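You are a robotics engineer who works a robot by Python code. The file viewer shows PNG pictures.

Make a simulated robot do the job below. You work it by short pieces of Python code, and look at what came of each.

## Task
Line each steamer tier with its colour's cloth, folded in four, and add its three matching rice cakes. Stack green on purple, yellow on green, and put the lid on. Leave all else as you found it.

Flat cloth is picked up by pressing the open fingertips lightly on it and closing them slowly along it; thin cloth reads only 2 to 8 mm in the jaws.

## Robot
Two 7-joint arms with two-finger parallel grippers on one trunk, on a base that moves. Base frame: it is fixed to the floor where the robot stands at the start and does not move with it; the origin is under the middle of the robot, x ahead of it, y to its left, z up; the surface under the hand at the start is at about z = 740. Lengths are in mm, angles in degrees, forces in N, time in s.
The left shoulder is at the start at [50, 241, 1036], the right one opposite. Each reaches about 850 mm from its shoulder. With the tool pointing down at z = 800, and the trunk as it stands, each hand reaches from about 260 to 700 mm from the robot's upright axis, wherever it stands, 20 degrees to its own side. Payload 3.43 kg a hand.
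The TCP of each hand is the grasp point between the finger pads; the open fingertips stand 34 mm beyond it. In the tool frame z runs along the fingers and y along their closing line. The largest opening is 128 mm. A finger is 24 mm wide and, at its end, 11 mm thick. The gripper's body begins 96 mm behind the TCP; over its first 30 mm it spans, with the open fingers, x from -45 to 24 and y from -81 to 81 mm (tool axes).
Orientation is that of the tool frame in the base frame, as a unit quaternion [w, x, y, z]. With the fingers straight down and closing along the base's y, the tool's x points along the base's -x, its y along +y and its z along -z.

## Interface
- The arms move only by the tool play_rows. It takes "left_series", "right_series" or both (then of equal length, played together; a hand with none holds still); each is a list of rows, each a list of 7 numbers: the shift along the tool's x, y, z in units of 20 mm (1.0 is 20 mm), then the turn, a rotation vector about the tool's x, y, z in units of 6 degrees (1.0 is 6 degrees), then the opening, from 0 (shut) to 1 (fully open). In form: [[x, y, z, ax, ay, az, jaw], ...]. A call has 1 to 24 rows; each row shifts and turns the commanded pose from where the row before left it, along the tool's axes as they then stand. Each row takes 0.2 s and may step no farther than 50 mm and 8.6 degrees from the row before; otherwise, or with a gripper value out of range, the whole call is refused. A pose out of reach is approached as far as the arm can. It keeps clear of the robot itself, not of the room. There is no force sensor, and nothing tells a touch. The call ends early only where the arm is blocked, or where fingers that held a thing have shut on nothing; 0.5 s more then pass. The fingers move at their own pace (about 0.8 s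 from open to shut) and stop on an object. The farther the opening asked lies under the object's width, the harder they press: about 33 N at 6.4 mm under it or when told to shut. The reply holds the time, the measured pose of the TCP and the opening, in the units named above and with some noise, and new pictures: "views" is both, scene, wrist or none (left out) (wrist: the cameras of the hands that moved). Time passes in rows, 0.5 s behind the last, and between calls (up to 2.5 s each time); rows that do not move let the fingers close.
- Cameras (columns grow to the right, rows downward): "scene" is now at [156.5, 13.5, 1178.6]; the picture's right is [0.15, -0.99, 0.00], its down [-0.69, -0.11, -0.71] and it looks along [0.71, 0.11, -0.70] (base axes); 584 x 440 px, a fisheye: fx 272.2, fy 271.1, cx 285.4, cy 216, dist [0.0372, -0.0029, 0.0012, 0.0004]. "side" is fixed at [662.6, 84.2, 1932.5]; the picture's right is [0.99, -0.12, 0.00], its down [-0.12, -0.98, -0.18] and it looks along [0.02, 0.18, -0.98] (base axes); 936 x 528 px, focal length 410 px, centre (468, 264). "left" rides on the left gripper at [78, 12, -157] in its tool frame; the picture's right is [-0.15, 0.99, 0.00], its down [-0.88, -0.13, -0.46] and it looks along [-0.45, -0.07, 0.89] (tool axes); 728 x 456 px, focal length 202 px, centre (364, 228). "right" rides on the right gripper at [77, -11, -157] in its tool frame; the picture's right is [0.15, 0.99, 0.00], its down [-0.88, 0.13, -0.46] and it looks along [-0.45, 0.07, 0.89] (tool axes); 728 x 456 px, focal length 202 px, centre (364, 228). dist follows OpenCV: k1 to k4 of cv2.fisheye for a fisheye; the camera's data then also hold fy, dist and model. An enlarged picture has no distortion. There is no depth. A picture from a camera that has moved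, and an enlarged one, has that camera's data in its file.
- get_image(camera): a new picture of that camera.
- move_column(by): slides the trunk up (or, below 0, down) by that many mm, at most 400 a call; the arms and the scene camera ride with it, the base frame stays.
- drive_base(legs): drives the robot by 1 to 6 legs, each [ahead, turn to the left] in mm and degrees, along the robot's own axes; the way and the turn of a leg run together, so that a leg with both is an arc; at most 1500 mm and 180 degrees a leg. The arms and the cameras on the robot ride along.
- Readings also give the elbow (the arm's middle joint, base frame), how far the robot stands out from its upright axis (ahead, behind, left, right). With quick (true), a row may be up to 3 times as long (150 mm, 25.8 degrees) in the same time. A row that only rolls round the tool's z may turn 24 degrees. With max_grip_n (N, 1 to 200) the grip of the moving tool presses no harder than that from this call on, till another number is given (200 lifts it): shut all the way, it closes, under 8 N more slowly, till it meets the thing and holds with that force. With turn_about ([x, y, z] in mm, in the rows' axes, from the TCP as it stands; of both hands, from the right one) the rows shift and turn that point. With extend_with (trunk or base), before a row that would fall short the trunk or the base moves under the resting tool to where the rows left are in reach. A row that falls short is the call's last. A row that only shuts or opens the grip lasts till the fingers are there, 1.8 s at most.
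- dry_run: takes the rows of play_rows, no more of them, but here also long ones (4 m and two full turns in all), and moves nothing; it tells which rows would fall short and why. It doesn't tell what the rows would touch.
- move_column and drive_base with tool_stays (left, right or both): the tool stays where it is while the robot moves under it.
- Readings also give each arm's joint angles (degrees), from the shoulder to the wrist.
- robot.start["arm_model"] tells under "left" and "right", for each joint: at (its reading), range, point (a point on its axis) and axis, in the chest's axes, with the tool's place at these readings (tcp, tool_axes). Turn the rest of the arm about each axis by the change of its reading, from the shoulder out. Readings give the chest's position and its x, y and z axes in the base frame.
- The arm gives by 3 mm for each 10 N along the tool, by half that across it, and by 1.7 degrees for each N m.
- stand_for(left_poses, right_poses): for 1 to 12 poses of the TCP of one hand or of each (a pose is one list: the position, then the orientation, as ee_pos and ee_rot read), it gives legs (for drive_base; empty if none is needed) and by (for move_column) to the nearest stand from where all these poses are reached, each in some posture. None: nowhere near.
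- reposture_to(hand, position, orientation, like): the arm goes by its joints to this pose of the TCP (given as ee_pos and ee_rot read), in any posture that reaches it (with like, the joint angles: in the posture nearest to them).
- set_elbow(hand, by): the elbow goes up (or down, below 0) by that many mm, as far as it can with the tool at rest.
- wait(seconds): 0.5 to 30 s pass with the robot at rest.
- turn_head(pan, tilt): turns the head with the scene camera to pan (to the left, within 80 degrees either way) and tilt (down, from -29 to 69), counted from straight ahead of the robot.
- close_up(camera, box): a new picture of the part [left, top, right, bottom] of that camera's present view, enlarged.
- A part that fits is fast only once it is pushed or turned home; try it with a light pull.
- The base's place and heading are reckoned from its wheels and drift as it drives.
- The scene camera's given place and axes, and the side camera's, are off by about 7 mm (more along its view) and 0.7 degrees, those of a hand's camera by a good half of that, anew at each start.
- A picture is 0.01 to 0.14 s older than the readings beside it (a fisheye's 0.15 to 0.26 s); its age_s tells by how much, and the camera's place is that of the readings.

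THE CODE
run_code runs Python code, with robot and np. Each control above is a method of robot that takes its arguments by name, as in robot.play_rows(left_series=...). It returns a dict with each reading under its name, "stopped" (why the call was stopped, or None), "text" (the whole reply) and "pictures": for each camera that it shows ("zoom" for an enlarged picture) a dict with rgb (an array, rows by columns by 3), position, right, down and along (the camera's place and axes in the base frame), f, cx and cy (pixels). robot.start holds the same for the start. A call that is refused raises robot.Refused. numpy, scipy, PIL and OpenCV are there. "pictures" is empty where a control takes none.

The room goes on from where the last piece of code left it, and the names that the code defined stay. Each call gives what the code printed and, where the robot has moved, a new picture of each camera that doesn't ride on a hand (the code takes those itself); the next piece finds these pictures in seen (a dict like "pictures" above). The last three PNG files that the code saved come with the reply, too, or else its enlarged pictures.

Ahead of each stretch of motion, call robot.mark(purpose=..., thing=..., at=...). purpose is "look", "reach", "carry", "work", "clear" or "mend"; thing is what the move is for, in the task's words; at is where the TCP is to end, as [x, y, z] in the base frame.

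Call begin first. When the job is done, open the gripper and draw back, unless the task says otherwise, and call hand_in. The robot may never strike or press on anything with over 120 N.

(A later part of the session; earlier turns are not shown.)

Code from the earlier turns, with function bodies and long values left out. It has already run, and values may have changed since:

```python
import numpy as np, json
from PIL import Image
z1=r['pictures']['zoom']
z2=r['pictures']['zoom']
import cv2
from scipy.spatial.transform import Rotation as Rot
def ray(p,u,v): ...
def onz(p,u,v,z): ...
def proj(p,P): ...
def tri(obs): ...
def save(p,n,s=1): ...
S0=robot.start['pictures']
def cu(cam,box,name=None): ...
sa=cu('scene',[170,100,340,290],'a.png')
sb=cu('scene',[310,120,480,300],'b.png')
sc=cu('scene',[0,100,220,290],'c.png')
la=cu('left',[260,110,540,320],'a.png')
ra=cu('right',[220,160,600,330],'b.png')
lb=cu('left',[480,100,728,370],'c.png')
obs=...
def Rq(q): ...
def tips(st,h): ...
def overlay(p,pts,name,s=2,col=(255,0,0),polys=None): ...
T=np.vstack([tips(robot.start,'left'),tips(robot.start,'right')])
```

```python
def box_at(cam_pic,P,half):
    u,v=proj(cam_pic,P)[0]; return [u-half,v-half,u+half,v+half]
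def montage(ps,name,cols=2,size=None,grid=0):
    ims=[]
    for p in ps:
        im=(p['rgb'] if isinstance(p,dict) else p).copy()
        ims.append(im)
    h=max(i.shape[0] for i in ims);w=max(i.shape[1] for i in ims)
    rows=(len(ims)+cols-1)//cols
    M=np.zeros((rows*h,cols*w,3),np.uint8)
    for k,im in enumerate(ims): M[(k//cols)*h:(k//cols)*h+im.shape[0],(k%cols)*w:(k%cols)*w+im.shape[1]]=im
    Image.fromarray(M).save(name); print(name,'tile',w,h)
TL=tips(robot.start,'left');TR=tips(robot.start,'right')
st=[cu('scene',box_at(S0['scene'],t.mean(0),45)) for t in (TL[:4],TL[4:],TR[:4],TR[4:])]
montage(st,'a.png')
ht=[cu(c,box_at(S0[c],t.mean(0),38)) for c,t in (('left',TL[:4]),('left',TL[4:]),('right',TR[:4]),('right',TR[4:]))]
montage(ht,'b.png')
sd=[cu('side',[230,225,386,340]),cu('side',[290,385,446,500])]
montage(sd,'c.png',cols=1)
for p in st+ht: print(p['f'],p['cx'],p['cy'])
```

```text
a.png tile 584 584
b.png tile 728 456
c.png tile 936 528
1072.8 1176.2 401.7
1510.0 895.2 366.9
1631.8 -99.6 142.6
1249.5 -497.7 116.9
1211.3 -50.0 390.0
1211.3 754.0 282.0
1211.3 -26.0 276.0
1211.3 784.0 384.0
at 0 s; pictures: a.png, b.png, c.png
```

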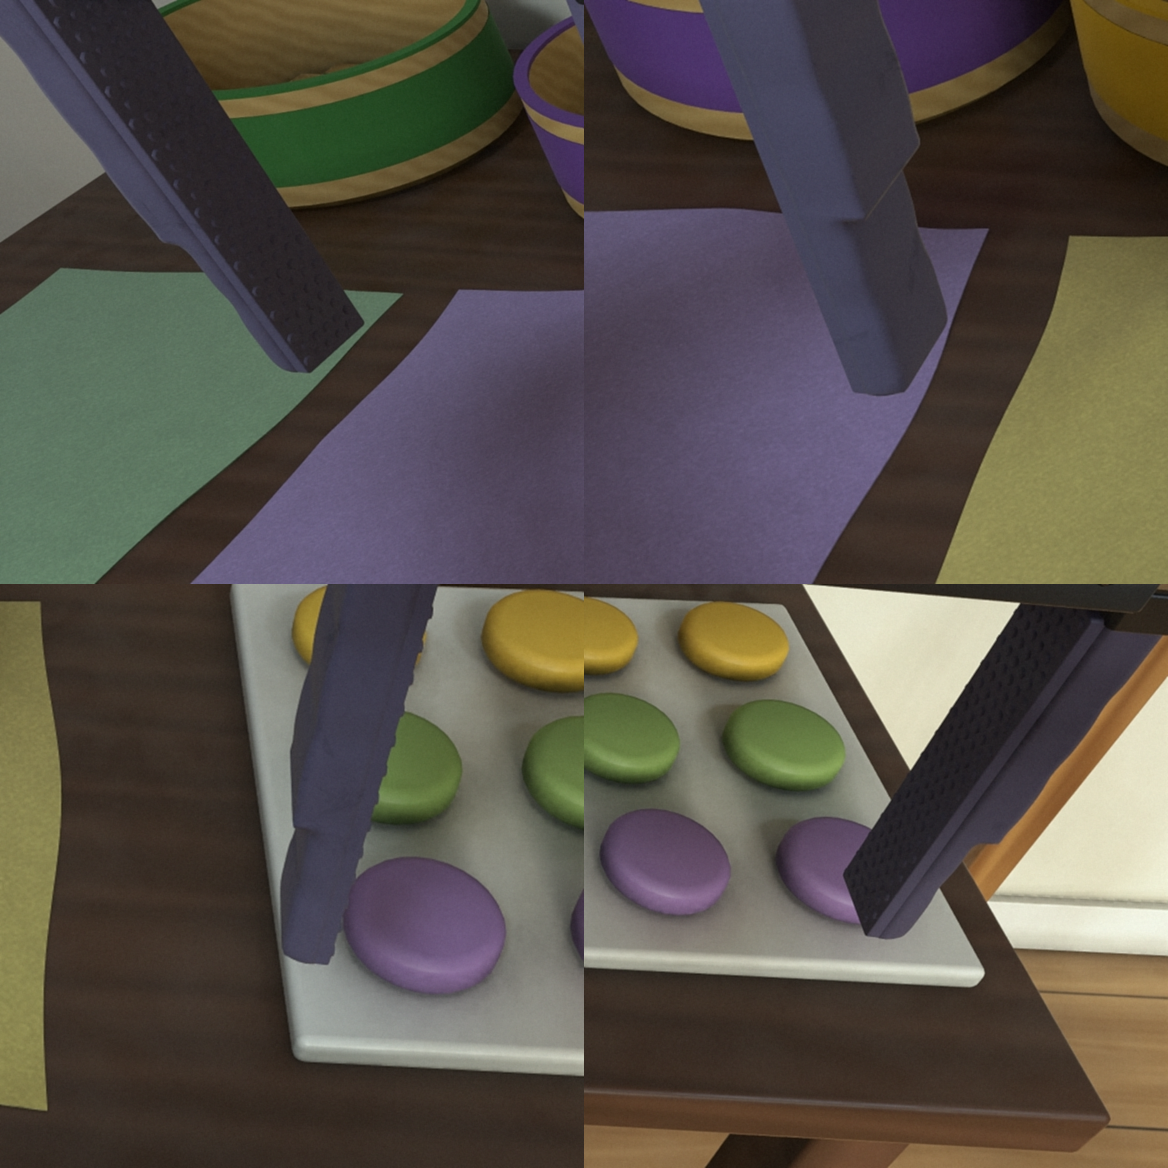

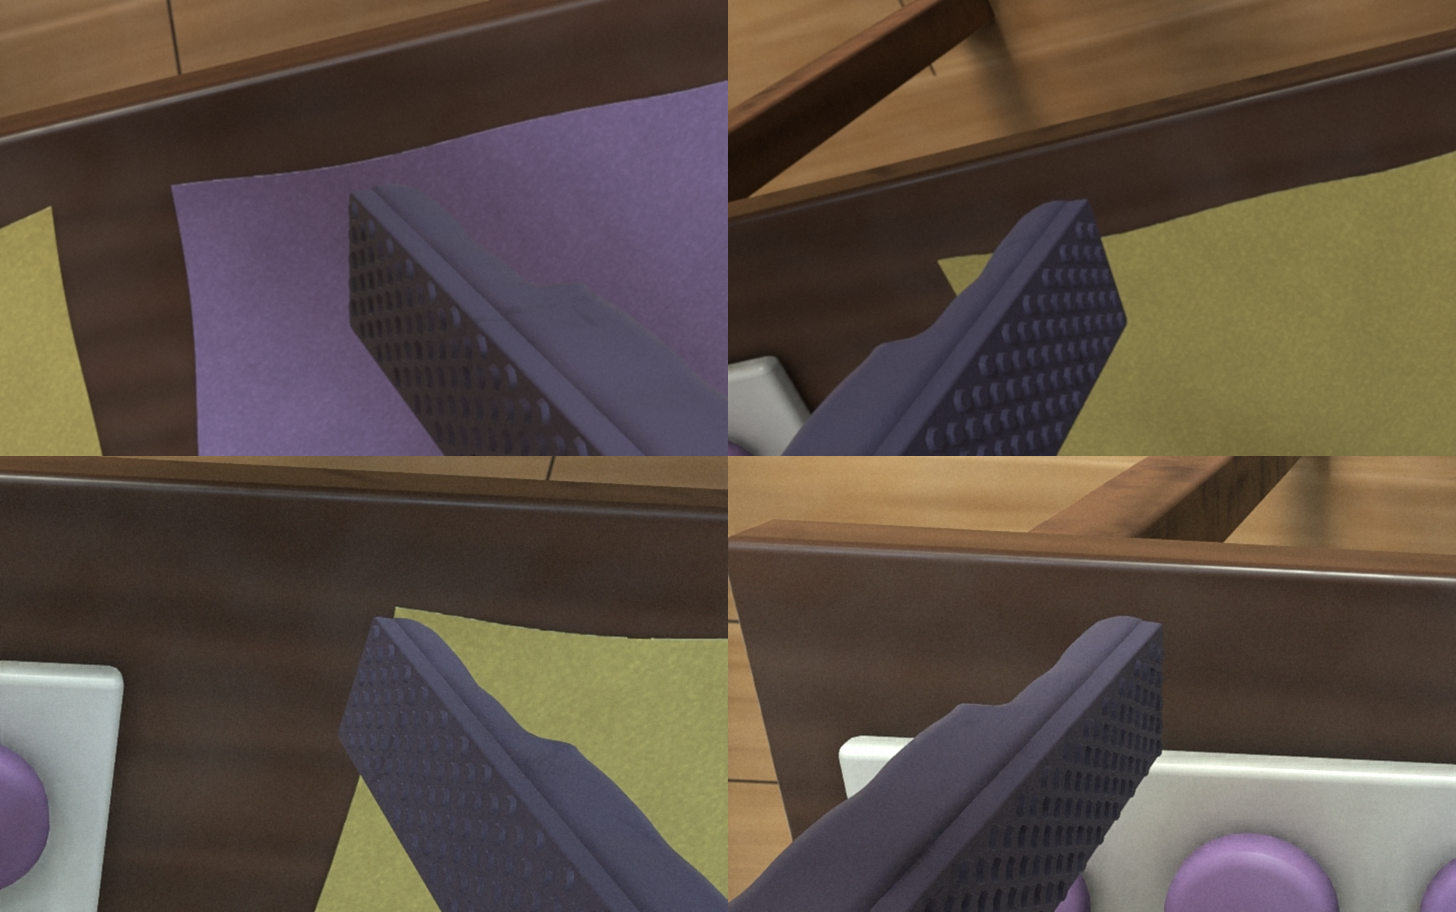

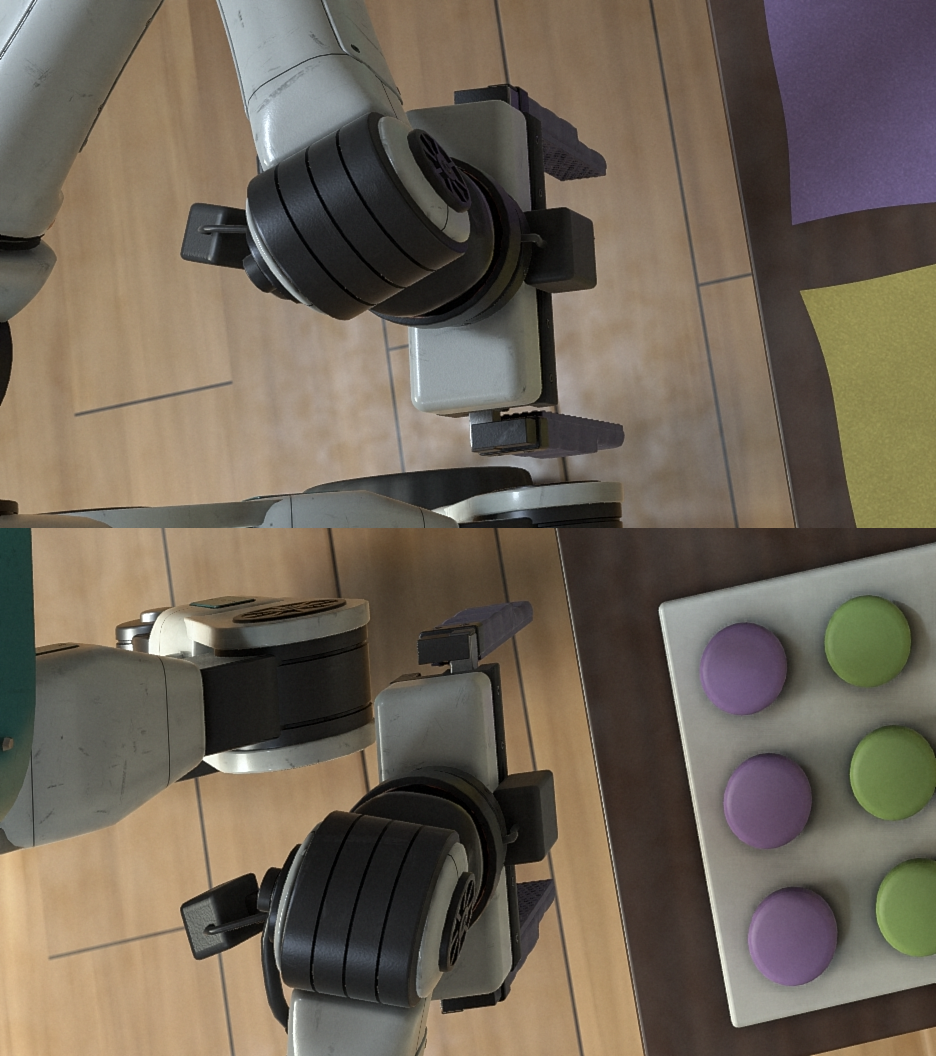

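```python
from scipy.optimize import least_squares
CAL={c:np.zeros(6) for c in('scene','side','left','right')}
def corr(p,cam,x=None):
    x=CAL[cam] if x is None else x
    B=np.stack([p['right'],p['down'],p['along']],1).astype(float)
    u,s,vt=np.linalg.svd(B);B=u@vt
    q=dict(p);q['position']=np.array(p['position'])+B@x[:3]
    B2=B@Rot.from_rotvec(np.radians(x[3:])).as_matrix()
    q['right'],q['down'],q['along']=B2.T
    return q
camof={id(p):'side' for p in [z1,z2]+sd}
camof.update({id(p):'scene' for p in [sa,sb,sc]+st});camof.update({id(p):'left' for p in [la,lb]+ht[:2]});camof.update({id(p):'right' for p in [ra]+ht[2:]})
def tp(h,x,y,stt=robot.start): return np.array(stt[h+'_ee_pos'])+Rq(stt[h+'_ee_rot'])@np.array([x,y,34])
tipobs=[(st[0],309,372,'left',1,1),(st[0],363,323,'left',-1,1),(st[1],268,391,'left',1,-1),(st[2],333,377,'right',1,1),(st[3],282,351,'right',1,-1),(st[3],259,293,'right',-1,-1),
(ht[0],350,193,'left',1,1),(ht[0],350,325,'left',-1,1),(ht[1],359,199,'left',1,-1),(ht[1],398,323,'left',-1,-1),
(ht[2],375,161,'right',1,1),(ht[2],339,278,'right',-1,1),(ht[3],433,168,'right',1,-1),(ht[3],434,296,'right',-1,-1),
(sd[0],605,175,'left',-1,1),(sd[0],622,425,'left',-1,-1),(sd[1],531,91,'right',-1,1),(sd[1],555,352,'right',-1,-1)]
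obs['gFL']+=[(st[0],60,268)];obs['gFR']+=[(st[0],404,294)];obs['pFL']+=[(st[0],458,289)];obs['pFR']+=[(st[1],989-584,229)];obs['yFL']+=[(st[1],1069-584,236)]
obs['yNR']+=[(st[2],47,1110-584),(ht[1],937-728,260),(ht[2],396,607-456)];obs['yFR']+=[(st[2],41,602-584)]
obs['pNR']+=[(ht[0],171,185),(sd[0],792,225)];obs['yNL']+=[(ht[0],51,206),(sd[0],800,291)]
keys=list(obs)
cams=list(CAL)
def resid(x,show=False):
    C={c:x[6*i:6*i+6] for i,c in enumerate(cams)};zt=x[24];hw=x[25];XY=x[26:].reshape(-1,2);r=[]
    for k,xy in zip(keys,XY):
        for p,u,v in obs[k]:
            e=proj(corr(p,camof[id(p)],C[camof[id(p)]]),[*xy,zt])[0]-[u,v]; r+=list(e/1.2)
            if show: print(k,camof[id(p)],e)
    for p,u,v,h,sx,sy in tipobs:
        c=camof[id(p)];e=proj(corr(p,c,C[c]),tp(h,hw*sx,64*sy))[0]-[u,v]; r+=list(e/(2 if c in('left','right') else 3))
        if show: print(h,c,e)
    for c in cams:
        sp,sr=(7,0.7) if c in('scene','side') else (4,.4)
        r+=list(C[c][:3]/sp)+list(C[c][3:]/sr)
    r+=[(zt-741)/5,(hw-12)/.5]
    return np.array(r)
x0=np.concatenate([np.zeros(24),[740,12],np.concatenate([onz(*obs[k][0],740)[:2] for k in keys])])
sol=least_squares(resid,x0);x=sol.x
resid(x,True)
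np.set_printoptions(precision=2,suppress=True)
for i,c in enumerate(cams): CAL[c]=x[6*i:6*i+6].copy();print(c,CAL[c])
cov=np.linalg.inv(sol.jac.T@sol.jac)
print('zt',x[24],np.sqrt(cov[24,24]),'hw',x[25]);COR={k:xy for k,xy in zip(keys,x[26:].reshape(-1,2))};print(COR)
np.set_printoptions(precision=1,suppress=True)
```

```text
gNL side [ 0.2 -0.3]
gNL scene [0.6 0.4]
gNL left [ 0.1 -0.4]
gFL side [-0.5  0.1]
gFL scene [-0.1 -0.3]
gFL left [ 0.3 -1. ]
gFL scene [ 0.4 -0.6]
gFR side [-1.1 -0. ]
gFR scene [1.  0.2]
gFR left [-2.   2.6]
gFR scene [-1.4 -0.2]
gNR side [0.7 0.7]
gNR scene [-0.7  0.4]
gNR left [0.1 0.3]
pNL side [0.3 0.2]
pNL scene [0.1 0.6]
pNL left [0.2 0.1]
pFL side [-0.3 -0.4]
pFL scene [-0.9 -0.4]
pFL scene [0.5 0.2]
pFR side [0.4 0.2]
pFR scene [ 0.6 -0.3]
pFR left [0.2 0. ]
pFR scene [-0.3  0.3]
pNR side [0.  0.7]
pNR scene [0.5 0.6]
pNR left [-0.1 -0.1]
pNR right [-0.   0.5]
pNR left [ 0.3 -0.3]
pNR side [ 0.4 -0.2]
yNL side [-0.5 -0.1]
yNL scene [-0.1 -0.3]
yNL left [-0.7 -1.3]
yNL right [-0.2  0.8]
yNL left [-0.1  0.1]
yNL side [ 0.  -0.5]
yFL side [-0.3 -0.4]
yFL scene [ 0.6 -0. ]
yFL left [ 0.6 -0.7]
yFL scene [ 0.1 -0.1]
yFR side [-0.3 -0.6]
yFR scene [-0.1 -0.1]
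yFR left [-1.   0.8]
yFR scene [-0.1  0.1]
yNR side [0.9 1.2]
yNR scene [-0.2  0.1]
yNR left [-0.3  0.3]
yNR right [ 0.6 -0.6]
yNR scene [ 0.1 -0.1]
yNR left [0.4 0.2]
yNR right [-0.1 -0.2]
left scene [ 1.2 -0.1]
left scene [ 2.  -0.7]
left scene [-2.8 -0.7]
right scene [1.5 4.8]
right scene [-0.6 -0.9]
right scene [-0.7 -4.2]
left left [-0.5 -0.2]
left left [-0.1  0.9]
left left [0.1 0.5]
left left [ 0.8 -1.5]
right right [ 0.4 -0.8]
right right [-0.  -0.1]
right right [0.6 0.9]
right right [-1.3 -0.1]
left side [1.4 0.7]
left side [ 0.4 -1.9]
right side [-0.5  3.7]
right side [-2.7 -2. ]
scene [-6.34 -5.54 10.27  1.01  0.41  0.19]
side [-1.99 -2.9   6.54  0.11  0.3   0.01]
left [ 0.2  -5.66  8.39  0.08 -0.03  0.26]
right [-3.55  1.01 -4.   -0.05 -0.24  0.37]
zt 738.7065032125948 1.0048112088048629 hw 11.46100222296779
{'gNL': array([389.6 , 851.21]), 'gFL': array([640.73, 857.62]), 'gFR': array([649.06, 609.04]), 'gNR': array([399.34, 602.07]), 'pNL': array([409.27, 556.08]), 'pFL': array([659.15, 575.68]), 'pFR': array([681.01, 327.63]), 'pNR': array([430.13, 307.86]), 'yNL': array([431.52, 265.21]), 'yFL': array([681.98, 289.04]), 'yFR': array([708.03,  40.9 ]), 'yNR': array([457.96,  17.53])}
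at 0 s; pictures: none, as the robot has not moved
```

```python
def cu(cam,box,name=None):
    r=robot.close_up(camera=cam,box=[int(round(b)) for b in box]); p=corr(r['pictures']['zoom'],cam)
    if name: save(p,name)
    return p
def gi(cam): return corr(robot.get_image(camera=cam)['pictures'][cam],cam)
ty=cu('side',[448,238,604,338]);tpu=cu('side',[436,150,592,250]);tg=cu('side',[420,52,576,152]);tl=cu('side',[470,350,636,452])
montage([ty,tpu],'a.png',cols=1);montage([tg,tl],'b.png',cols=1)
sy=cu('scene',[205,100,305,200]);sl=cu('scene',[312,115,409,212]);sp=cu('scene',[125,100,225,200]);sg=cu('scene',[60,100,157,197])
montage([sy,sl,sp,sg],'c.png')
```

```text
a.png tile 936 528
b.png tile 936 528
c.png tile 584 584
at 0 s; pictures: a.png, b.png, c.png
```

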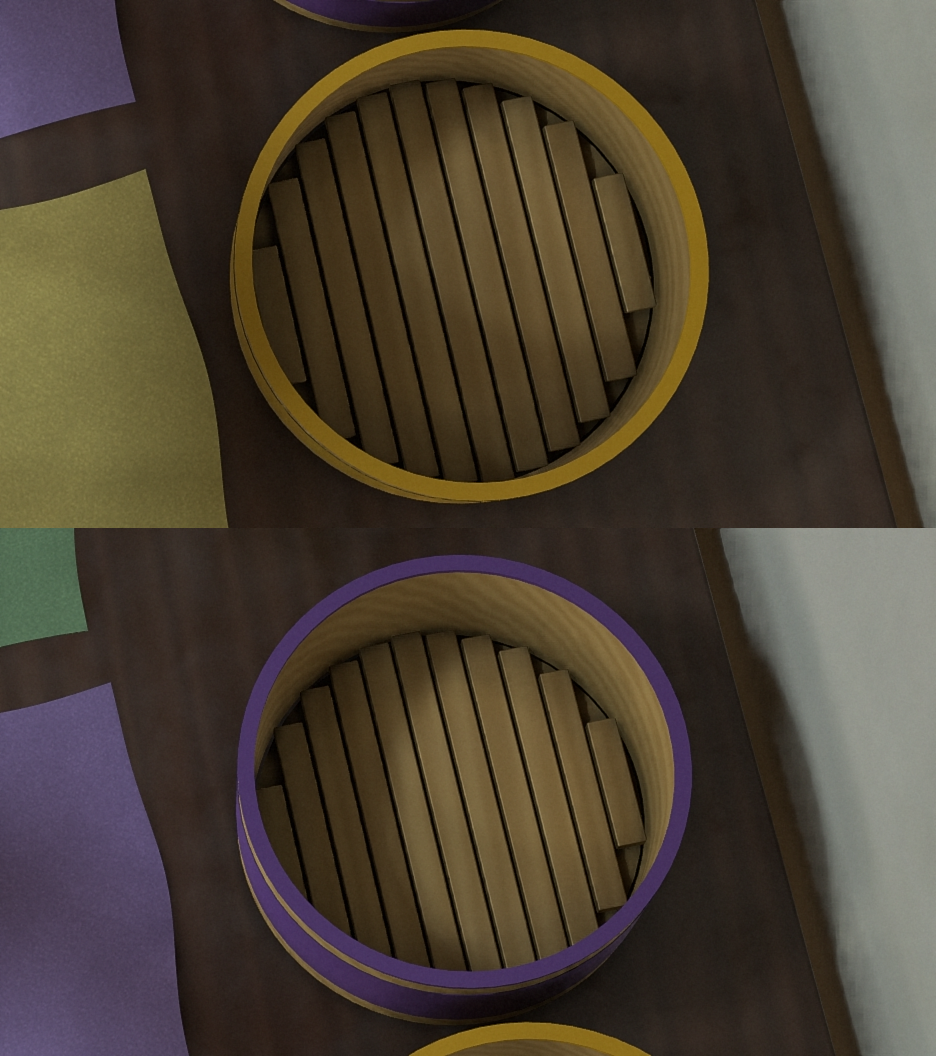

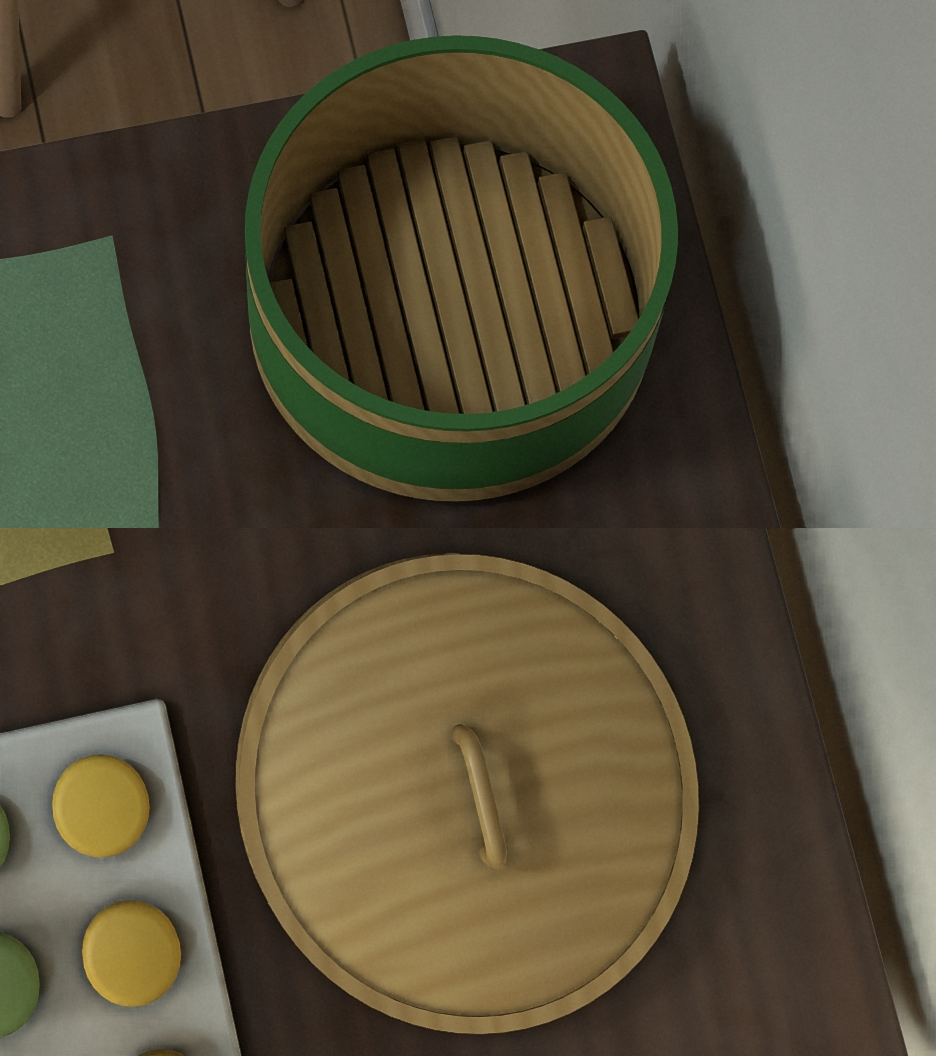

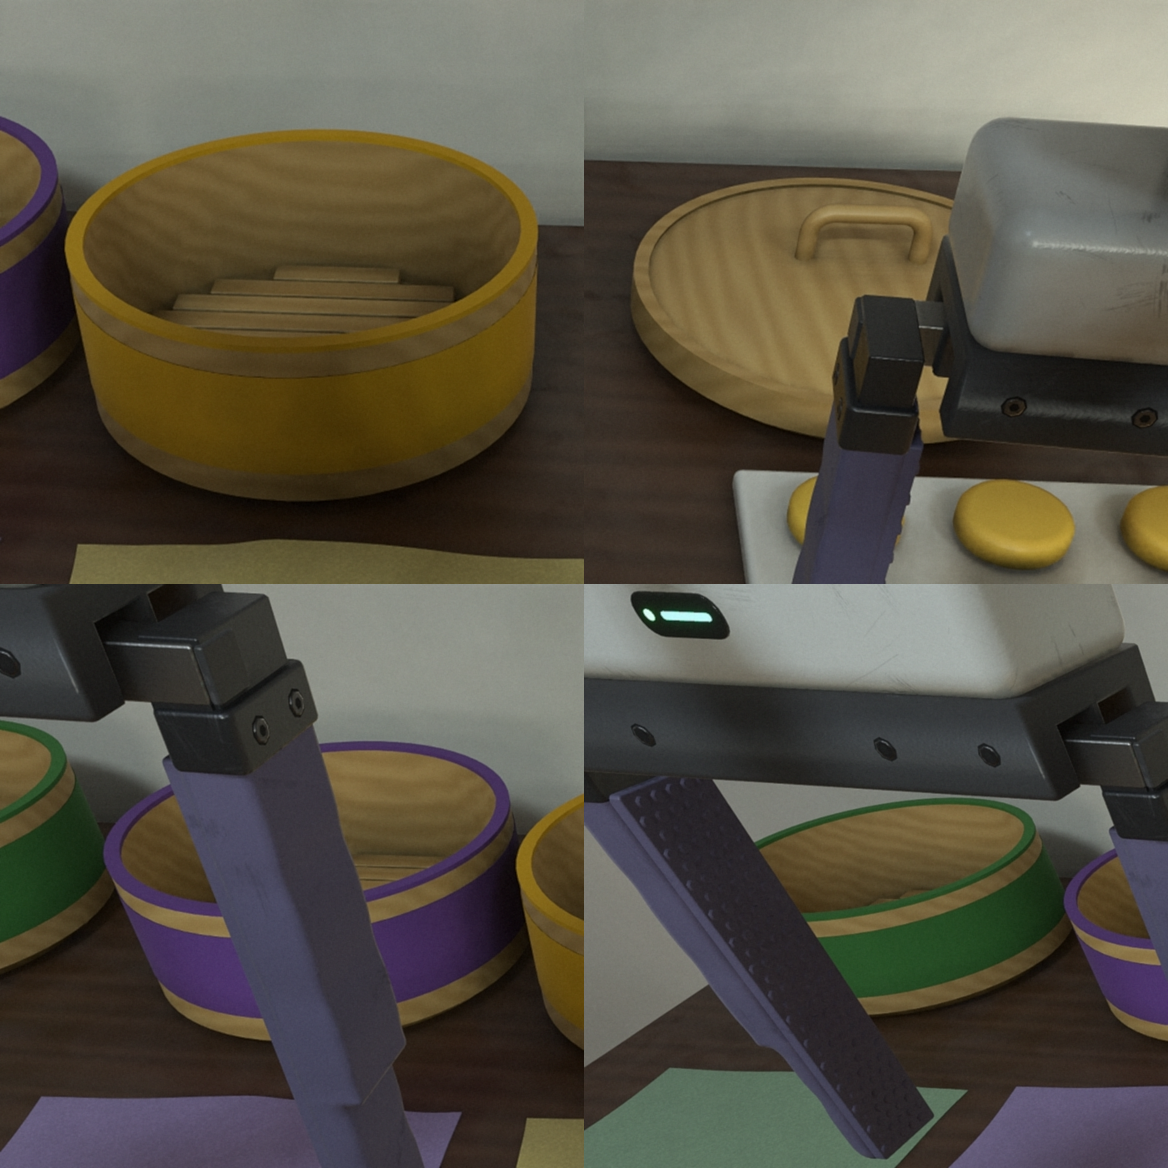

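```python
def circ(c,r,z,n=72):
    t=np.linspace(0,2*np.pi,n,endpoint=False);return np.stack([c[0]+r*np.cos(t),c[1]+r*np.sin(t),np.full(n,z)],1)
def fitcirc(o,x0,fix={}):
    idx=[i for i in range(4) if i not in fix]
    def full(y):
        x=np.array(x0,float);x[idx]=y
        for i,v in fix.items():x[i]=v
        return x
    def f(y):
        x=full(y);return [np.linalg.norm(onz(p,u,v,x[2])[:2]-x[:2])-x[3] for p,u,v in o]
    s=least_squares(f,np.array(x0,float)[idx]);return full(s.x),np.array(s.fun)
def fitext(o,x0,fix={}):
    # o: (picture,'l'/'r'/'t'/'b',pixel value of the extreme)
    idx=[i for i in range(4) if i not in fix]
    def full(y):
        x=np.array(x0,float);x[idx]=y
        for i,v in fix.items():x[i]=v
        return x
    def f(y):
        x=full(y);r=[]
        for p,s,val in o:
            uv=proj(p,circ(x[:2],x[3],x[2],720));r.append(dict(l=uv[:,0].min(),r=uv[:,0].max(),t=uv[:,1].min(),b=uv[:,1].max())[s]-val)
        return r
    s=least_squares(f,np.array(x0,float)[idx],diff_step=1e-4);return full(s.x),np.array(s.fun)
print('Y out',fitext([(ty,'l',235),(ty,'r',709),(ty,'t',29),(ty,'b',501),(sy,'l',65),(sy,'r',538),(sy,'t',129)],[800,200,830,118]))
print('Y in',fitext([(ty,'l',252),(ty,'r',692),(ty,'t',46),(ty,'b',483),(sy,'l',83),(sy,'r',521),(sy,'t',140),(sy,'b',337)],[800,200,830,110]))
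print('P out',fitext([(tpu,'l',237),(tpu,'r',692),(tpu,'t',26),(sp,'l',104),(sp,'r',511),(sp,'t',157)],[800,470,830,118]))
print('P in',fitext([(tpu,'l',254),(tpu,'r',675),(tpu,'t',41),(tpu,'b',442),(sp,'l',120),(sp,'r',496),(sp,'t',166)],[800,470,830,110]))
print('G out',fitext([(tg,'l',245),(tg,'r',678),(tg,'t',36),(sg,'r',1037-584),(sg,'t',798-584)],[760,770,830,118]))
print('G in',fitext([(tg,'l',261),(tg,'r',663),(tg,'t',49),(tg,'b',413),(sg,'r',1024-584)],[760,770,830,110]))
print('L out',fitext([(tl,'l',238),(tl,'r',698),(tl,'t',26),(tl,'b',506),(sl,'l',633-584),(sl,'t',178)],[850,-150,770,118]))
print('Y bottom',fitext([(sy,'b',500),(ty,'b',504),(ty,'l',229)],[800,200,738,118],fix={2:738}))
print('slat',tri([(ty,594,178),(sy,274,280)]),tri([(ty,627,313),(sy,399,282)]),tri([(ty,543,127),(sy,209,294)]),tri([(ty,607,381),(sy,454,300)]))
print('handle',tri([(tl,465,735-528),(sl,822-584,216)]),tri([(tl,497,857-528),(sl,914-584,217)]),tri([(tl,460,735-528),(sl,805-584,255)]))
sb2=corr(sb,'scene');z2c=corr(z2,'side');rac=corr(ra,'right');sd1=corr(sd[1],'side')
print('cake',fitext([(sd1,'l',723),(sd1,'r',812),(sd1,'t',754-528),(sd1,'b',848-528),(rac,'l',165),(rac,'r',221),(sb2,'l',237),(sb2,'r',311)],[540,-180,760,27]))
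print('tray',tri([(sd1,661,606-528),(sb2,116,452),(rac,323,178)]),tri([(tl,160,702-528),(corr(sl,'scene',np.zeros(6)),736-584,473)]))
```

```text
Y out (array([840.1, 206.6, 832.4, 120.6]), array([ 0.3,  0.2,  0.9,  0.1, -0.9, -0.1,  0. ]))
Y in (array([840.2, 206.5, 831.9, 111.6]), array([ 1.2, -0.5,  1. , -0.2, -0.4, -0.6, -3.6,  3. ]))
P out (array([841. , 467.3, 832. , 120.8]), array([ 0.5,  0.8,  1.7, -1.8, -0.4,  0.2]))
P in (array([841.7, 469.3, 828.9, 111.9]), array([ 1. ,  0.5,  1.2,  1. , -1.7, -1.1,  0.2]))
G out (array([835.9, 778.6, 830.9, 121.2]), array([-0.6,  1.4,  0.9, -1.7,  0.2]))
G in (array([839.6, 794. , 809.5, 114. ]), array([ 0.3, -0.3, -0.4,  0.4, -0. ]))
L out (array([ 876.4, -100.4,  766.1,  120.5]), array([ 0.1, -0.1, -0.1,  0.1, -0.1, -0. ]))
Y bottom (array([901.7, 254.4, 738. , 175.4]), array([ 0.,  0., -0.]))
slat (array([926.6, 251.9, 752.4]), [np.float64(0.6678018405342404), np.float64(0.667801840534124)]) (array([932.3, 176.4, 754.2]), [np.float64(0.32484851196722153), np.float64(0.32484851196714815)]) (array([902.7, 284.1, 753.4]), [np.float64(0.21060612239341361), np.float64(0.2106061223934566)]) (array([915.7, 141. , 754.5]), [np.float64(0.6744774046516023), np.float64(0.6744774046517268)])
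handle (array([871.5, -71.4, 806.2]), [np.float64(3.7697692454581877), np.float64(3.7697692454581784)]) (array([ 878.5, -125.4,  806.4]), [np.float64(2.417087775617082), np.float64(2.417087775617127)]) (array([873.6, -70.7, 782. ]), [np.float64(0.028193700321866036), np.float64(0.028193700321833506)])
cake (array([ 542.5, -171.5,  769.3,   25.7]), array([-0. , -0.1, -0.5, -0. , -0.7, -0.1,  0.6, -0.5]))
tray (array([488.4, -59.1, 746.5]), [np.float64(0.7076005721473597), np.float64(0.5553512396790516), np.float64(0.16201097928682673)]) (array([722.9, -39.1, 747.1]), [np.float64(0.10729421551806029), np.float64(0.10729421551806878)])
at 0 s; pictures: none, as the robot has not moved
```

```python
def overlay(p,pts,name=None,s=2,col=(255,0,0),polys=None):
    im=cv2.resize(p['rgb'],None,fx=s,fy=s,interpolation=cv2.INTER_CUBIC)
    if pts is not None and len(pts):
        for u,v in proj(p,pts):
            if abs(u)<1e4 and abs(v)<1e4: cv2.circle(im,(int(round(u*s-.5)),int(round(v*s-.5))),2,col,-1)
    for pl in polys or []:
        uv=((proj(p,pl)*s-.5)*16).round().astype(np.int32); cv2.polylines(im,[uv],True,col,1,cv2.LINE_AA,4)
    if name: Image.fromarray(im).save(name)
    return im
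ck=cu('scene',[360,190,450,280]);ck2=cu('right',[280,205,400,280]);ck3=cu('side',[380,380,560,500])
montage([ck,ck2],'a.png');save(ck3,'b.png',1.5)
overlay(sy,None,'c.png',polys=[circ([840.1,206.6],120.5,832),circ([840.1,206.6],121.5,738),circ([840.1,206.6],111.5,754)])
```

```text
a.png tile 728 584
at 0 s; pictures: a.png, b.png, c.png
```

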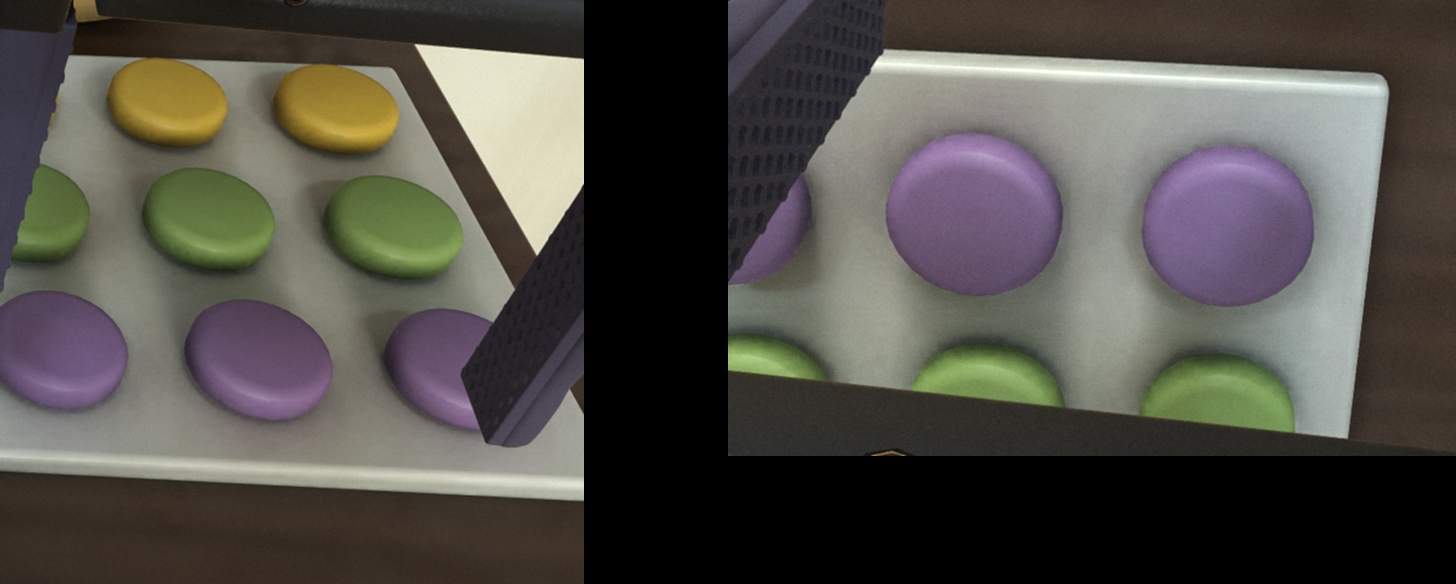

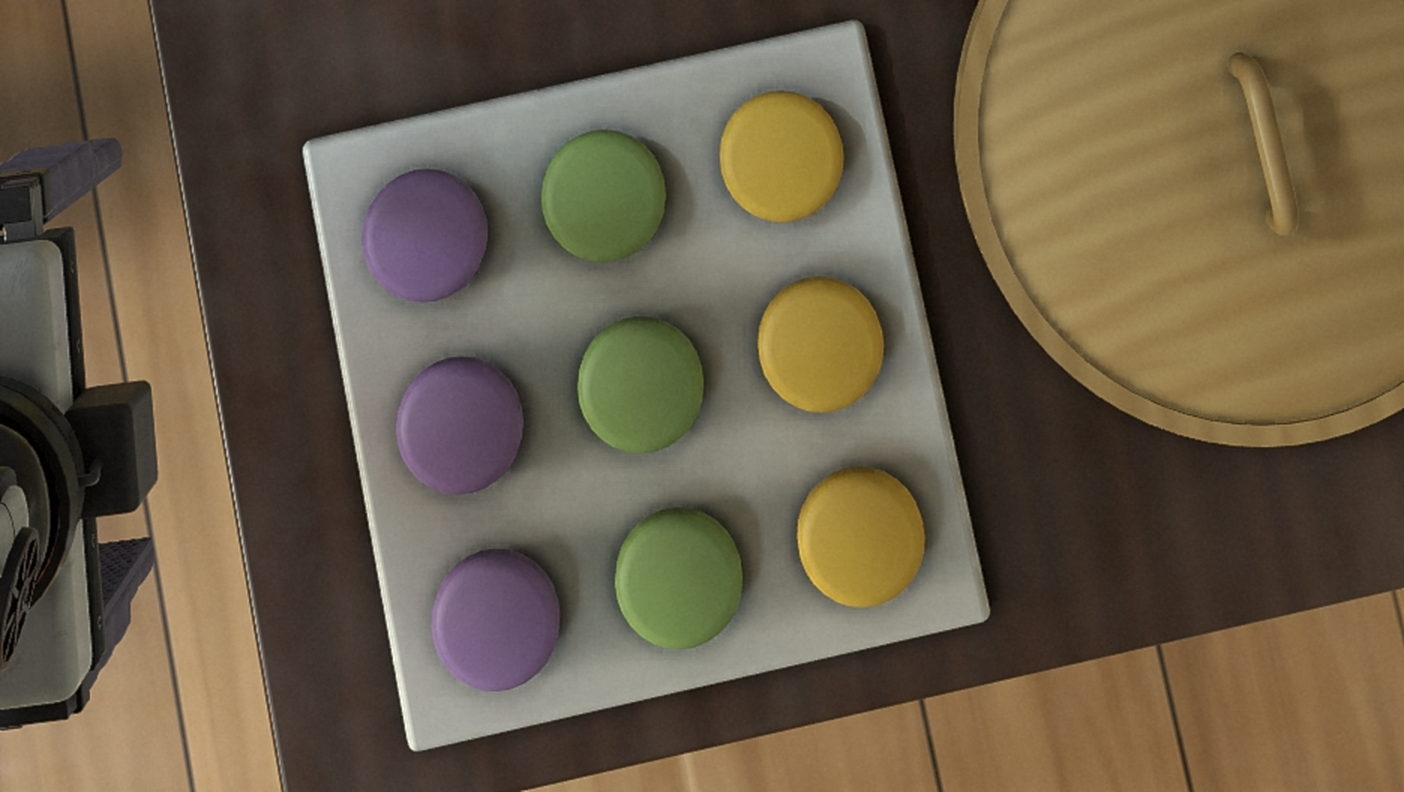

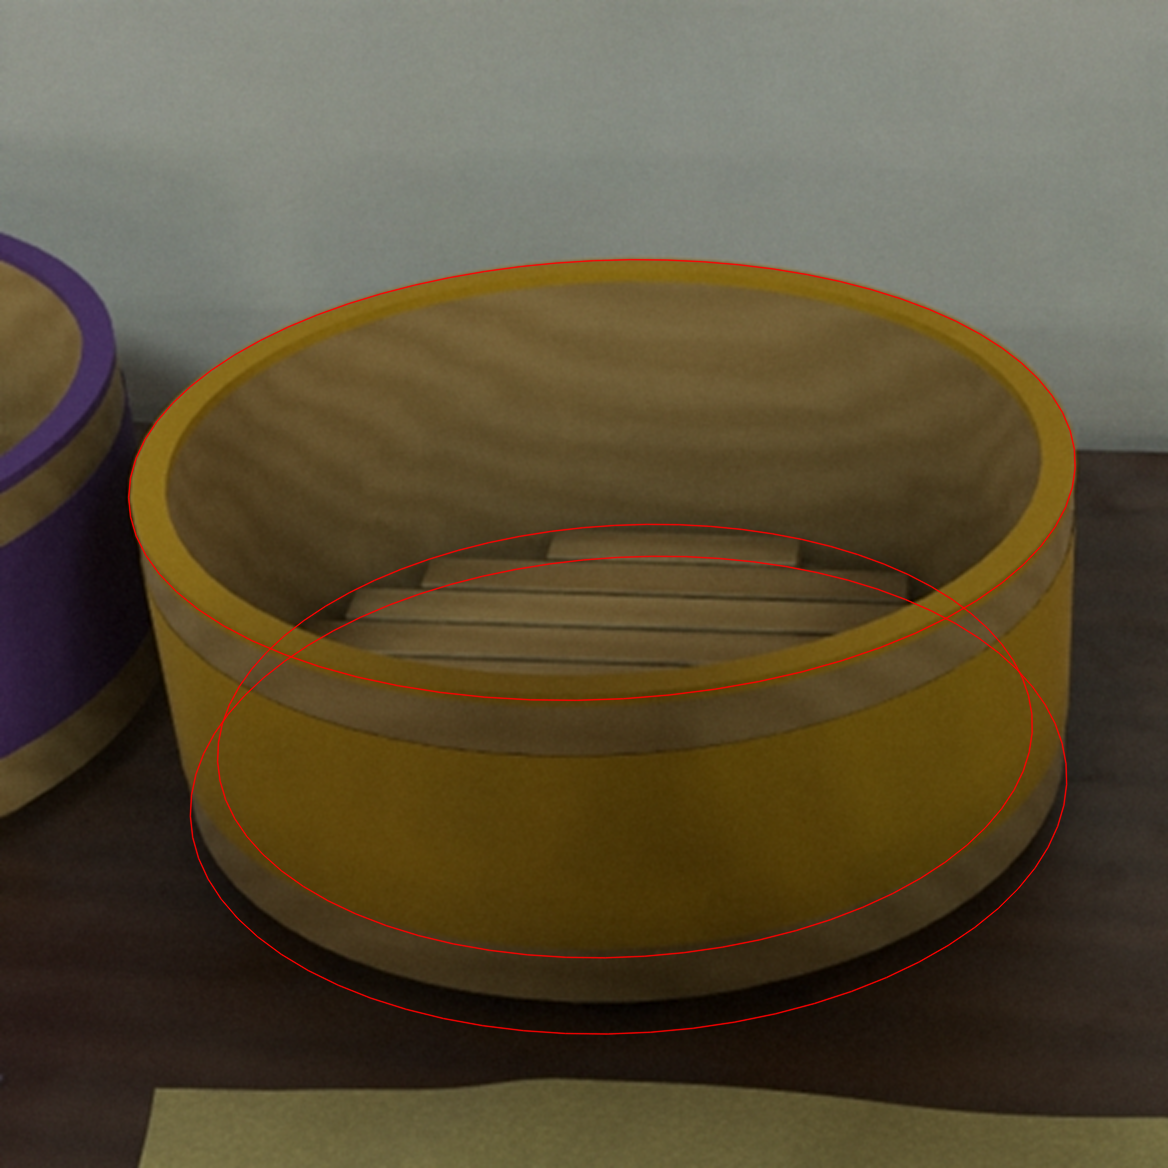

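```python
print(tri([(ck2,246.5,214.5),(ck3,460/1.5,425/1.5),(ck,258.5,360)]))
print(tri([(ck2,500,226),(ck3,425/1.5,235/1.5)]))
print(tri([(ck3,641/1.5,384/1.5),(ck,208.5,218.5)]),tri([(ck3,861/1.5,537/1.5),(ck,336,109)]))
cp={'p':[(425,235),(460,425),(496,620)],'g':[(604,196),(641,384),(679,578)],'y':[(782,156),(821,344),(861,537)]}
CAKE={k:[onz(ck3,u/1.5,v/1.5,763)[:2] for u,v in v_] for k,v_ in cp.items()};print(CAKE)
side0=corr(S0['side'],'side');l0=corr(S0['left'],'left');r0=corr(S0['right'],'right')
print('table',[onz(side0,*q,738) for q in [(338,94),(532,58),(637,454),(408,506)]])
print('knee R',tri([(side0,346,418),(l0,372/1.5,168/1.5),(r0,555/1.5,98/1.5)]))
print('knee L',tri([(side0,341,346),(l0,478/1.5,150/1.5),(r0,690/1.5,122/1.5)]))
print('legs',onz(r0,497/1.5,232/1.5,0),onz(r0,823/1.5,282/1.5,0),onz(l0,420/1.5,272/1.5,0),onz(l0,725/1.5,200/1.5,0), 'other table leg',onz(r0,333/1.5,178/1.5,0))
a=cu('side',[40,230,420,528],'a.png');b=cu('left',[0,0,400,200],'b.png');c=cu('side',[0,0,480,270],'c.png')
```

```text
(array([ 541.6, -174.2,  757.9]), [np.float64(0.8276280323784568), np.float64(0.08566711980560122), np.float64(0.7923381742508692)])
(array([535.1, -99.1, 758.6]), [np.float64(0.2855028565876855), np.float64(0.2855028565877172)])
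(array([ 616.3, -167.9,  757.6]), [np.float64(0.21729923189029257), np.float64(0.21729923189038364)]) (array([ 697.6, -236.4,  757.5]), [np.float64(0.13134845190318842), np.float64(0.13134845190311845)])
{'p': [array([535.6, -98.7]), array([ 542.2, -173.1]), array([ 548.7, -247.6])], 'g': [array([610. , -92.4]), array([ 616.6, -166.5]), array([ 623.1, -241. ])], 'y': [array([684.5, -85.7]), array([ 691. , -160.1]), array([ 697.5, -234.7])]}
table [array([348.6, 902.7, 738. ]), array([982.3, 957.8, 738. ]), array([1086.7, -270.5,  738. ]), array([ 456.7, -323.6,  738. ])]
knee R (array([ 196.2, -131.3,  361.7]), [np.float64(4.171658412040288), np.float64(3.580844914800781), np.float64(4.791057519453744)])
knee L (array([203.3, 121.3, 395.5]), [np.float64(1.888610039958356), np.float64(4.316569371062373), np.float64(2.4549929733878395)])
legs [ 503.7 -266.4    0. ] [506.3 908.6   0. ] [ 501.1 -265.     0. ] [420.5 856.    0. ] other table leg [ 417.5 -782.4    0. ]
at 0 s; pictures: a.png, b.png, c.png
```

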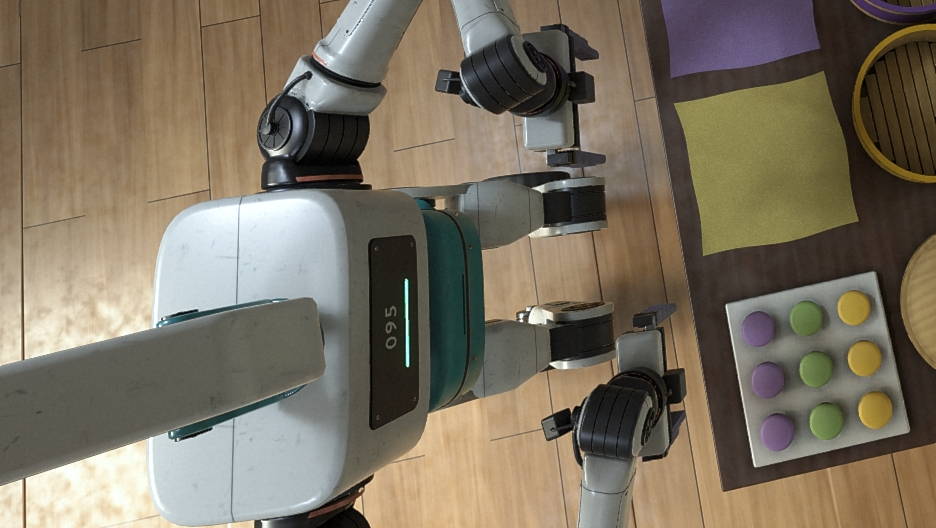

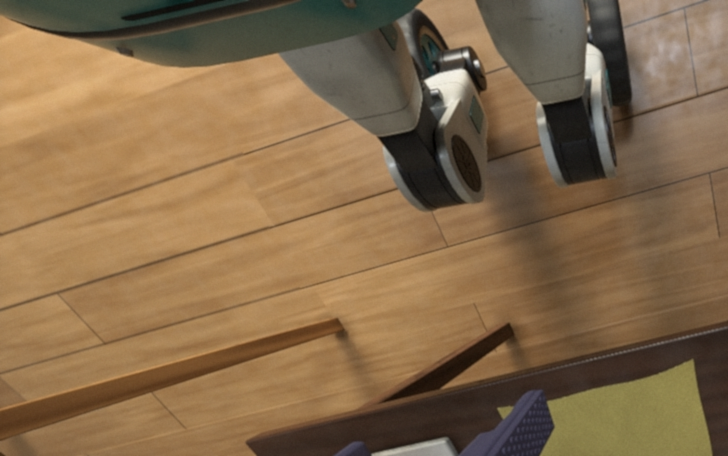

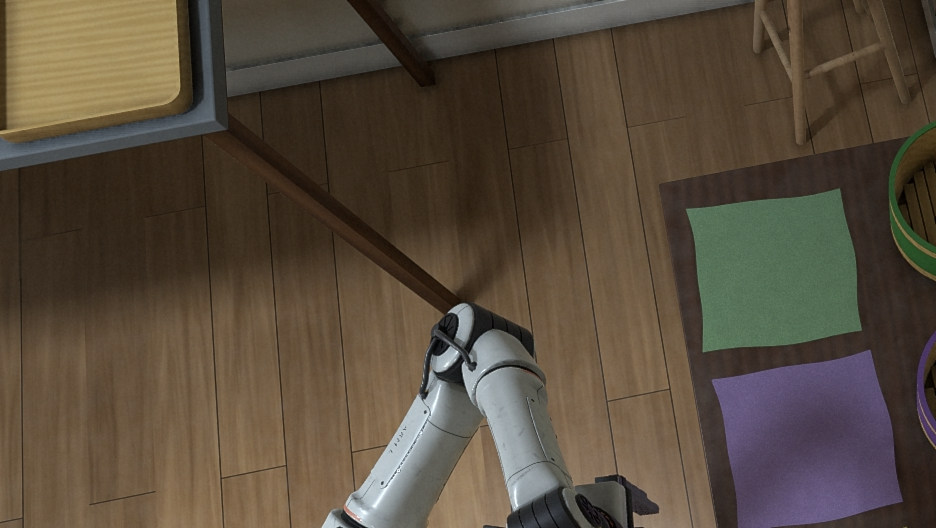

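```python
AM=robot.start['arm_model']
def fk(h,q,full=False):
    m=AM[h];R=np.eye(3);t=np.zeros(3);pts=[];axs=[]
    for i in range(7):
        a=np.array(m['axis'][i]);a=a/np.linalg.norm(a);p=np.array(m['point'][i])
        pts.append(R@p+t);axs.append(R@a)
        Ri=Rot.from_rotvec(a*np.radians(q[i]-m['at'][i])).as_matrix()
        t=R@(p-Ri@p)+t;R=R@Ri
    P=R@np.array(m['tcp'])+t;Q=R@np.array(m['tool_axes']).T
    return (P,Q,np.array(pts),np.array(axs)) if full else (P,Q)
def ik(h,P,Q,q0=None,margin=3,wq=0.02):
    m=AM[h];q0=np.array(m['at'] if q0 is None else q0,float);rg=np.array(m['range'],float);lo=rg[:,0]+margin;hi=rg[:,1]-margin
    def f(q):
        p,r=fk(h,q);return np.concatenate([p-P,200*Rot.from_matrix(r@Q.T).as_rotvec(),wq*(q-q0)])
    def J(q):
        p,r,pts,axs=fk(h,q,True);return np.vstack([np.cross(axs,p-pts).T*np.pi/180,200*axs.T*np.pi/180,wq*np.eye(7)])
    s=least_squares(f,np.clip(q0,lo+.1,hi-.1),J,bounds=(lo,hi),max_nfev=80)
    return s.x,np.linalg.norm(s.fun[:6])
def Rz(a): return Rot.from_euler('z',a,degrees=True).as_matrix()
DOWN=np.diag([-1.,1,-1])
def ori(yaw=0,lean=0,toward=None):
    # yaw of the hand about vertical (0: closing along y). lean>0: the fingers point toward the heading 'toward' (default: yaw)
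    tw=np.radians(yaw if toward is None else toward)
    ax=np.array([np.sin(tw),-np.cos(tw),0])
    return Rot.from_rotvec(ax*np.radians(lean)).as_matrix()@Rz(yaw)@DOWN
print(ori(0,30)[:,2])
for h in('left','right'):
    p=np.array(AM[h]['point']);print(np.linalg.norm(p[3]-p[1]),np.linalg.norm(p[5]-p[3]))
print(max(np.linalg.norm(fk('left',[90,40,-70,e,-60,100,-110],True)[2][5]-[50,241.2,0]) for e in range(2,40,2)),[ (e,round(np.linalg.norm(fk('left',[90,40,-70,e,-60,100,-110],True)[2][5]-[50,241.2,0]))) for e in (2,10,20,30,60,120,144)])
TA=5.0
def T2B(u,v): return (Rz(TA)@np.array([u,v,0.]))[:2]
def B2T(p): return (Rz(-TA)@np.array([p[0],p[1],0.]))[:2]
print({k:B2T(v) for k,v in COR.items()})
TIER={'y':np.array([840.1,206.6]),'p':np.array([841,467.3]),'g':np.array([836.2,778.3])};LID=np.array([876.4,-100.4])
print({k:B2T(v) for k,v in TIER.items()},B2T(LID))
print('other table',onz(side0,117,63,750))
a=cu('right',[200,0,600,160],'a.png');b=cu('scene',[0,330,584,440],'b.png')
save(S0['right'],'c.png',2)
```

```text
[ 0.5  0.  -0.9]
310.56182959275594 300.66882113049235
310.7004666877731 300.6899732282405
611.2254248047132 [(2, 611), (10, 611), (20, 608), (30, 600), (60, 548), (120, 340), (144, 227)]
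{'gNL': array([462.3, 814. ]), 'gFL': array([713. , 798.5]), 'gFR': array([699.7, 550.1]), 'gNR': array([450.3, 565. ]), 'pNL': array([456.2, 518.3]), 'pFL': array([706.8, 516. ]), 'pFR': array([707., 267.]), 'pNR': array([455.3, 269.2]), 'yNL': array([453. , 226.6]), 'yFL': array([704.6, 228.5]), 'yFR': array([708.9, -21. ]), 'yNR': array([457.7, -22.5])}
{'y': array([854.9, 132.6]), 'p': array([878.5, 392.2]), 'g': array([900.9, 702.5])} [ 864.3 -176.4]
other table [-341.1 1086.   750. ]
at 0 s; pictures: a.png, b.png, c.png
```

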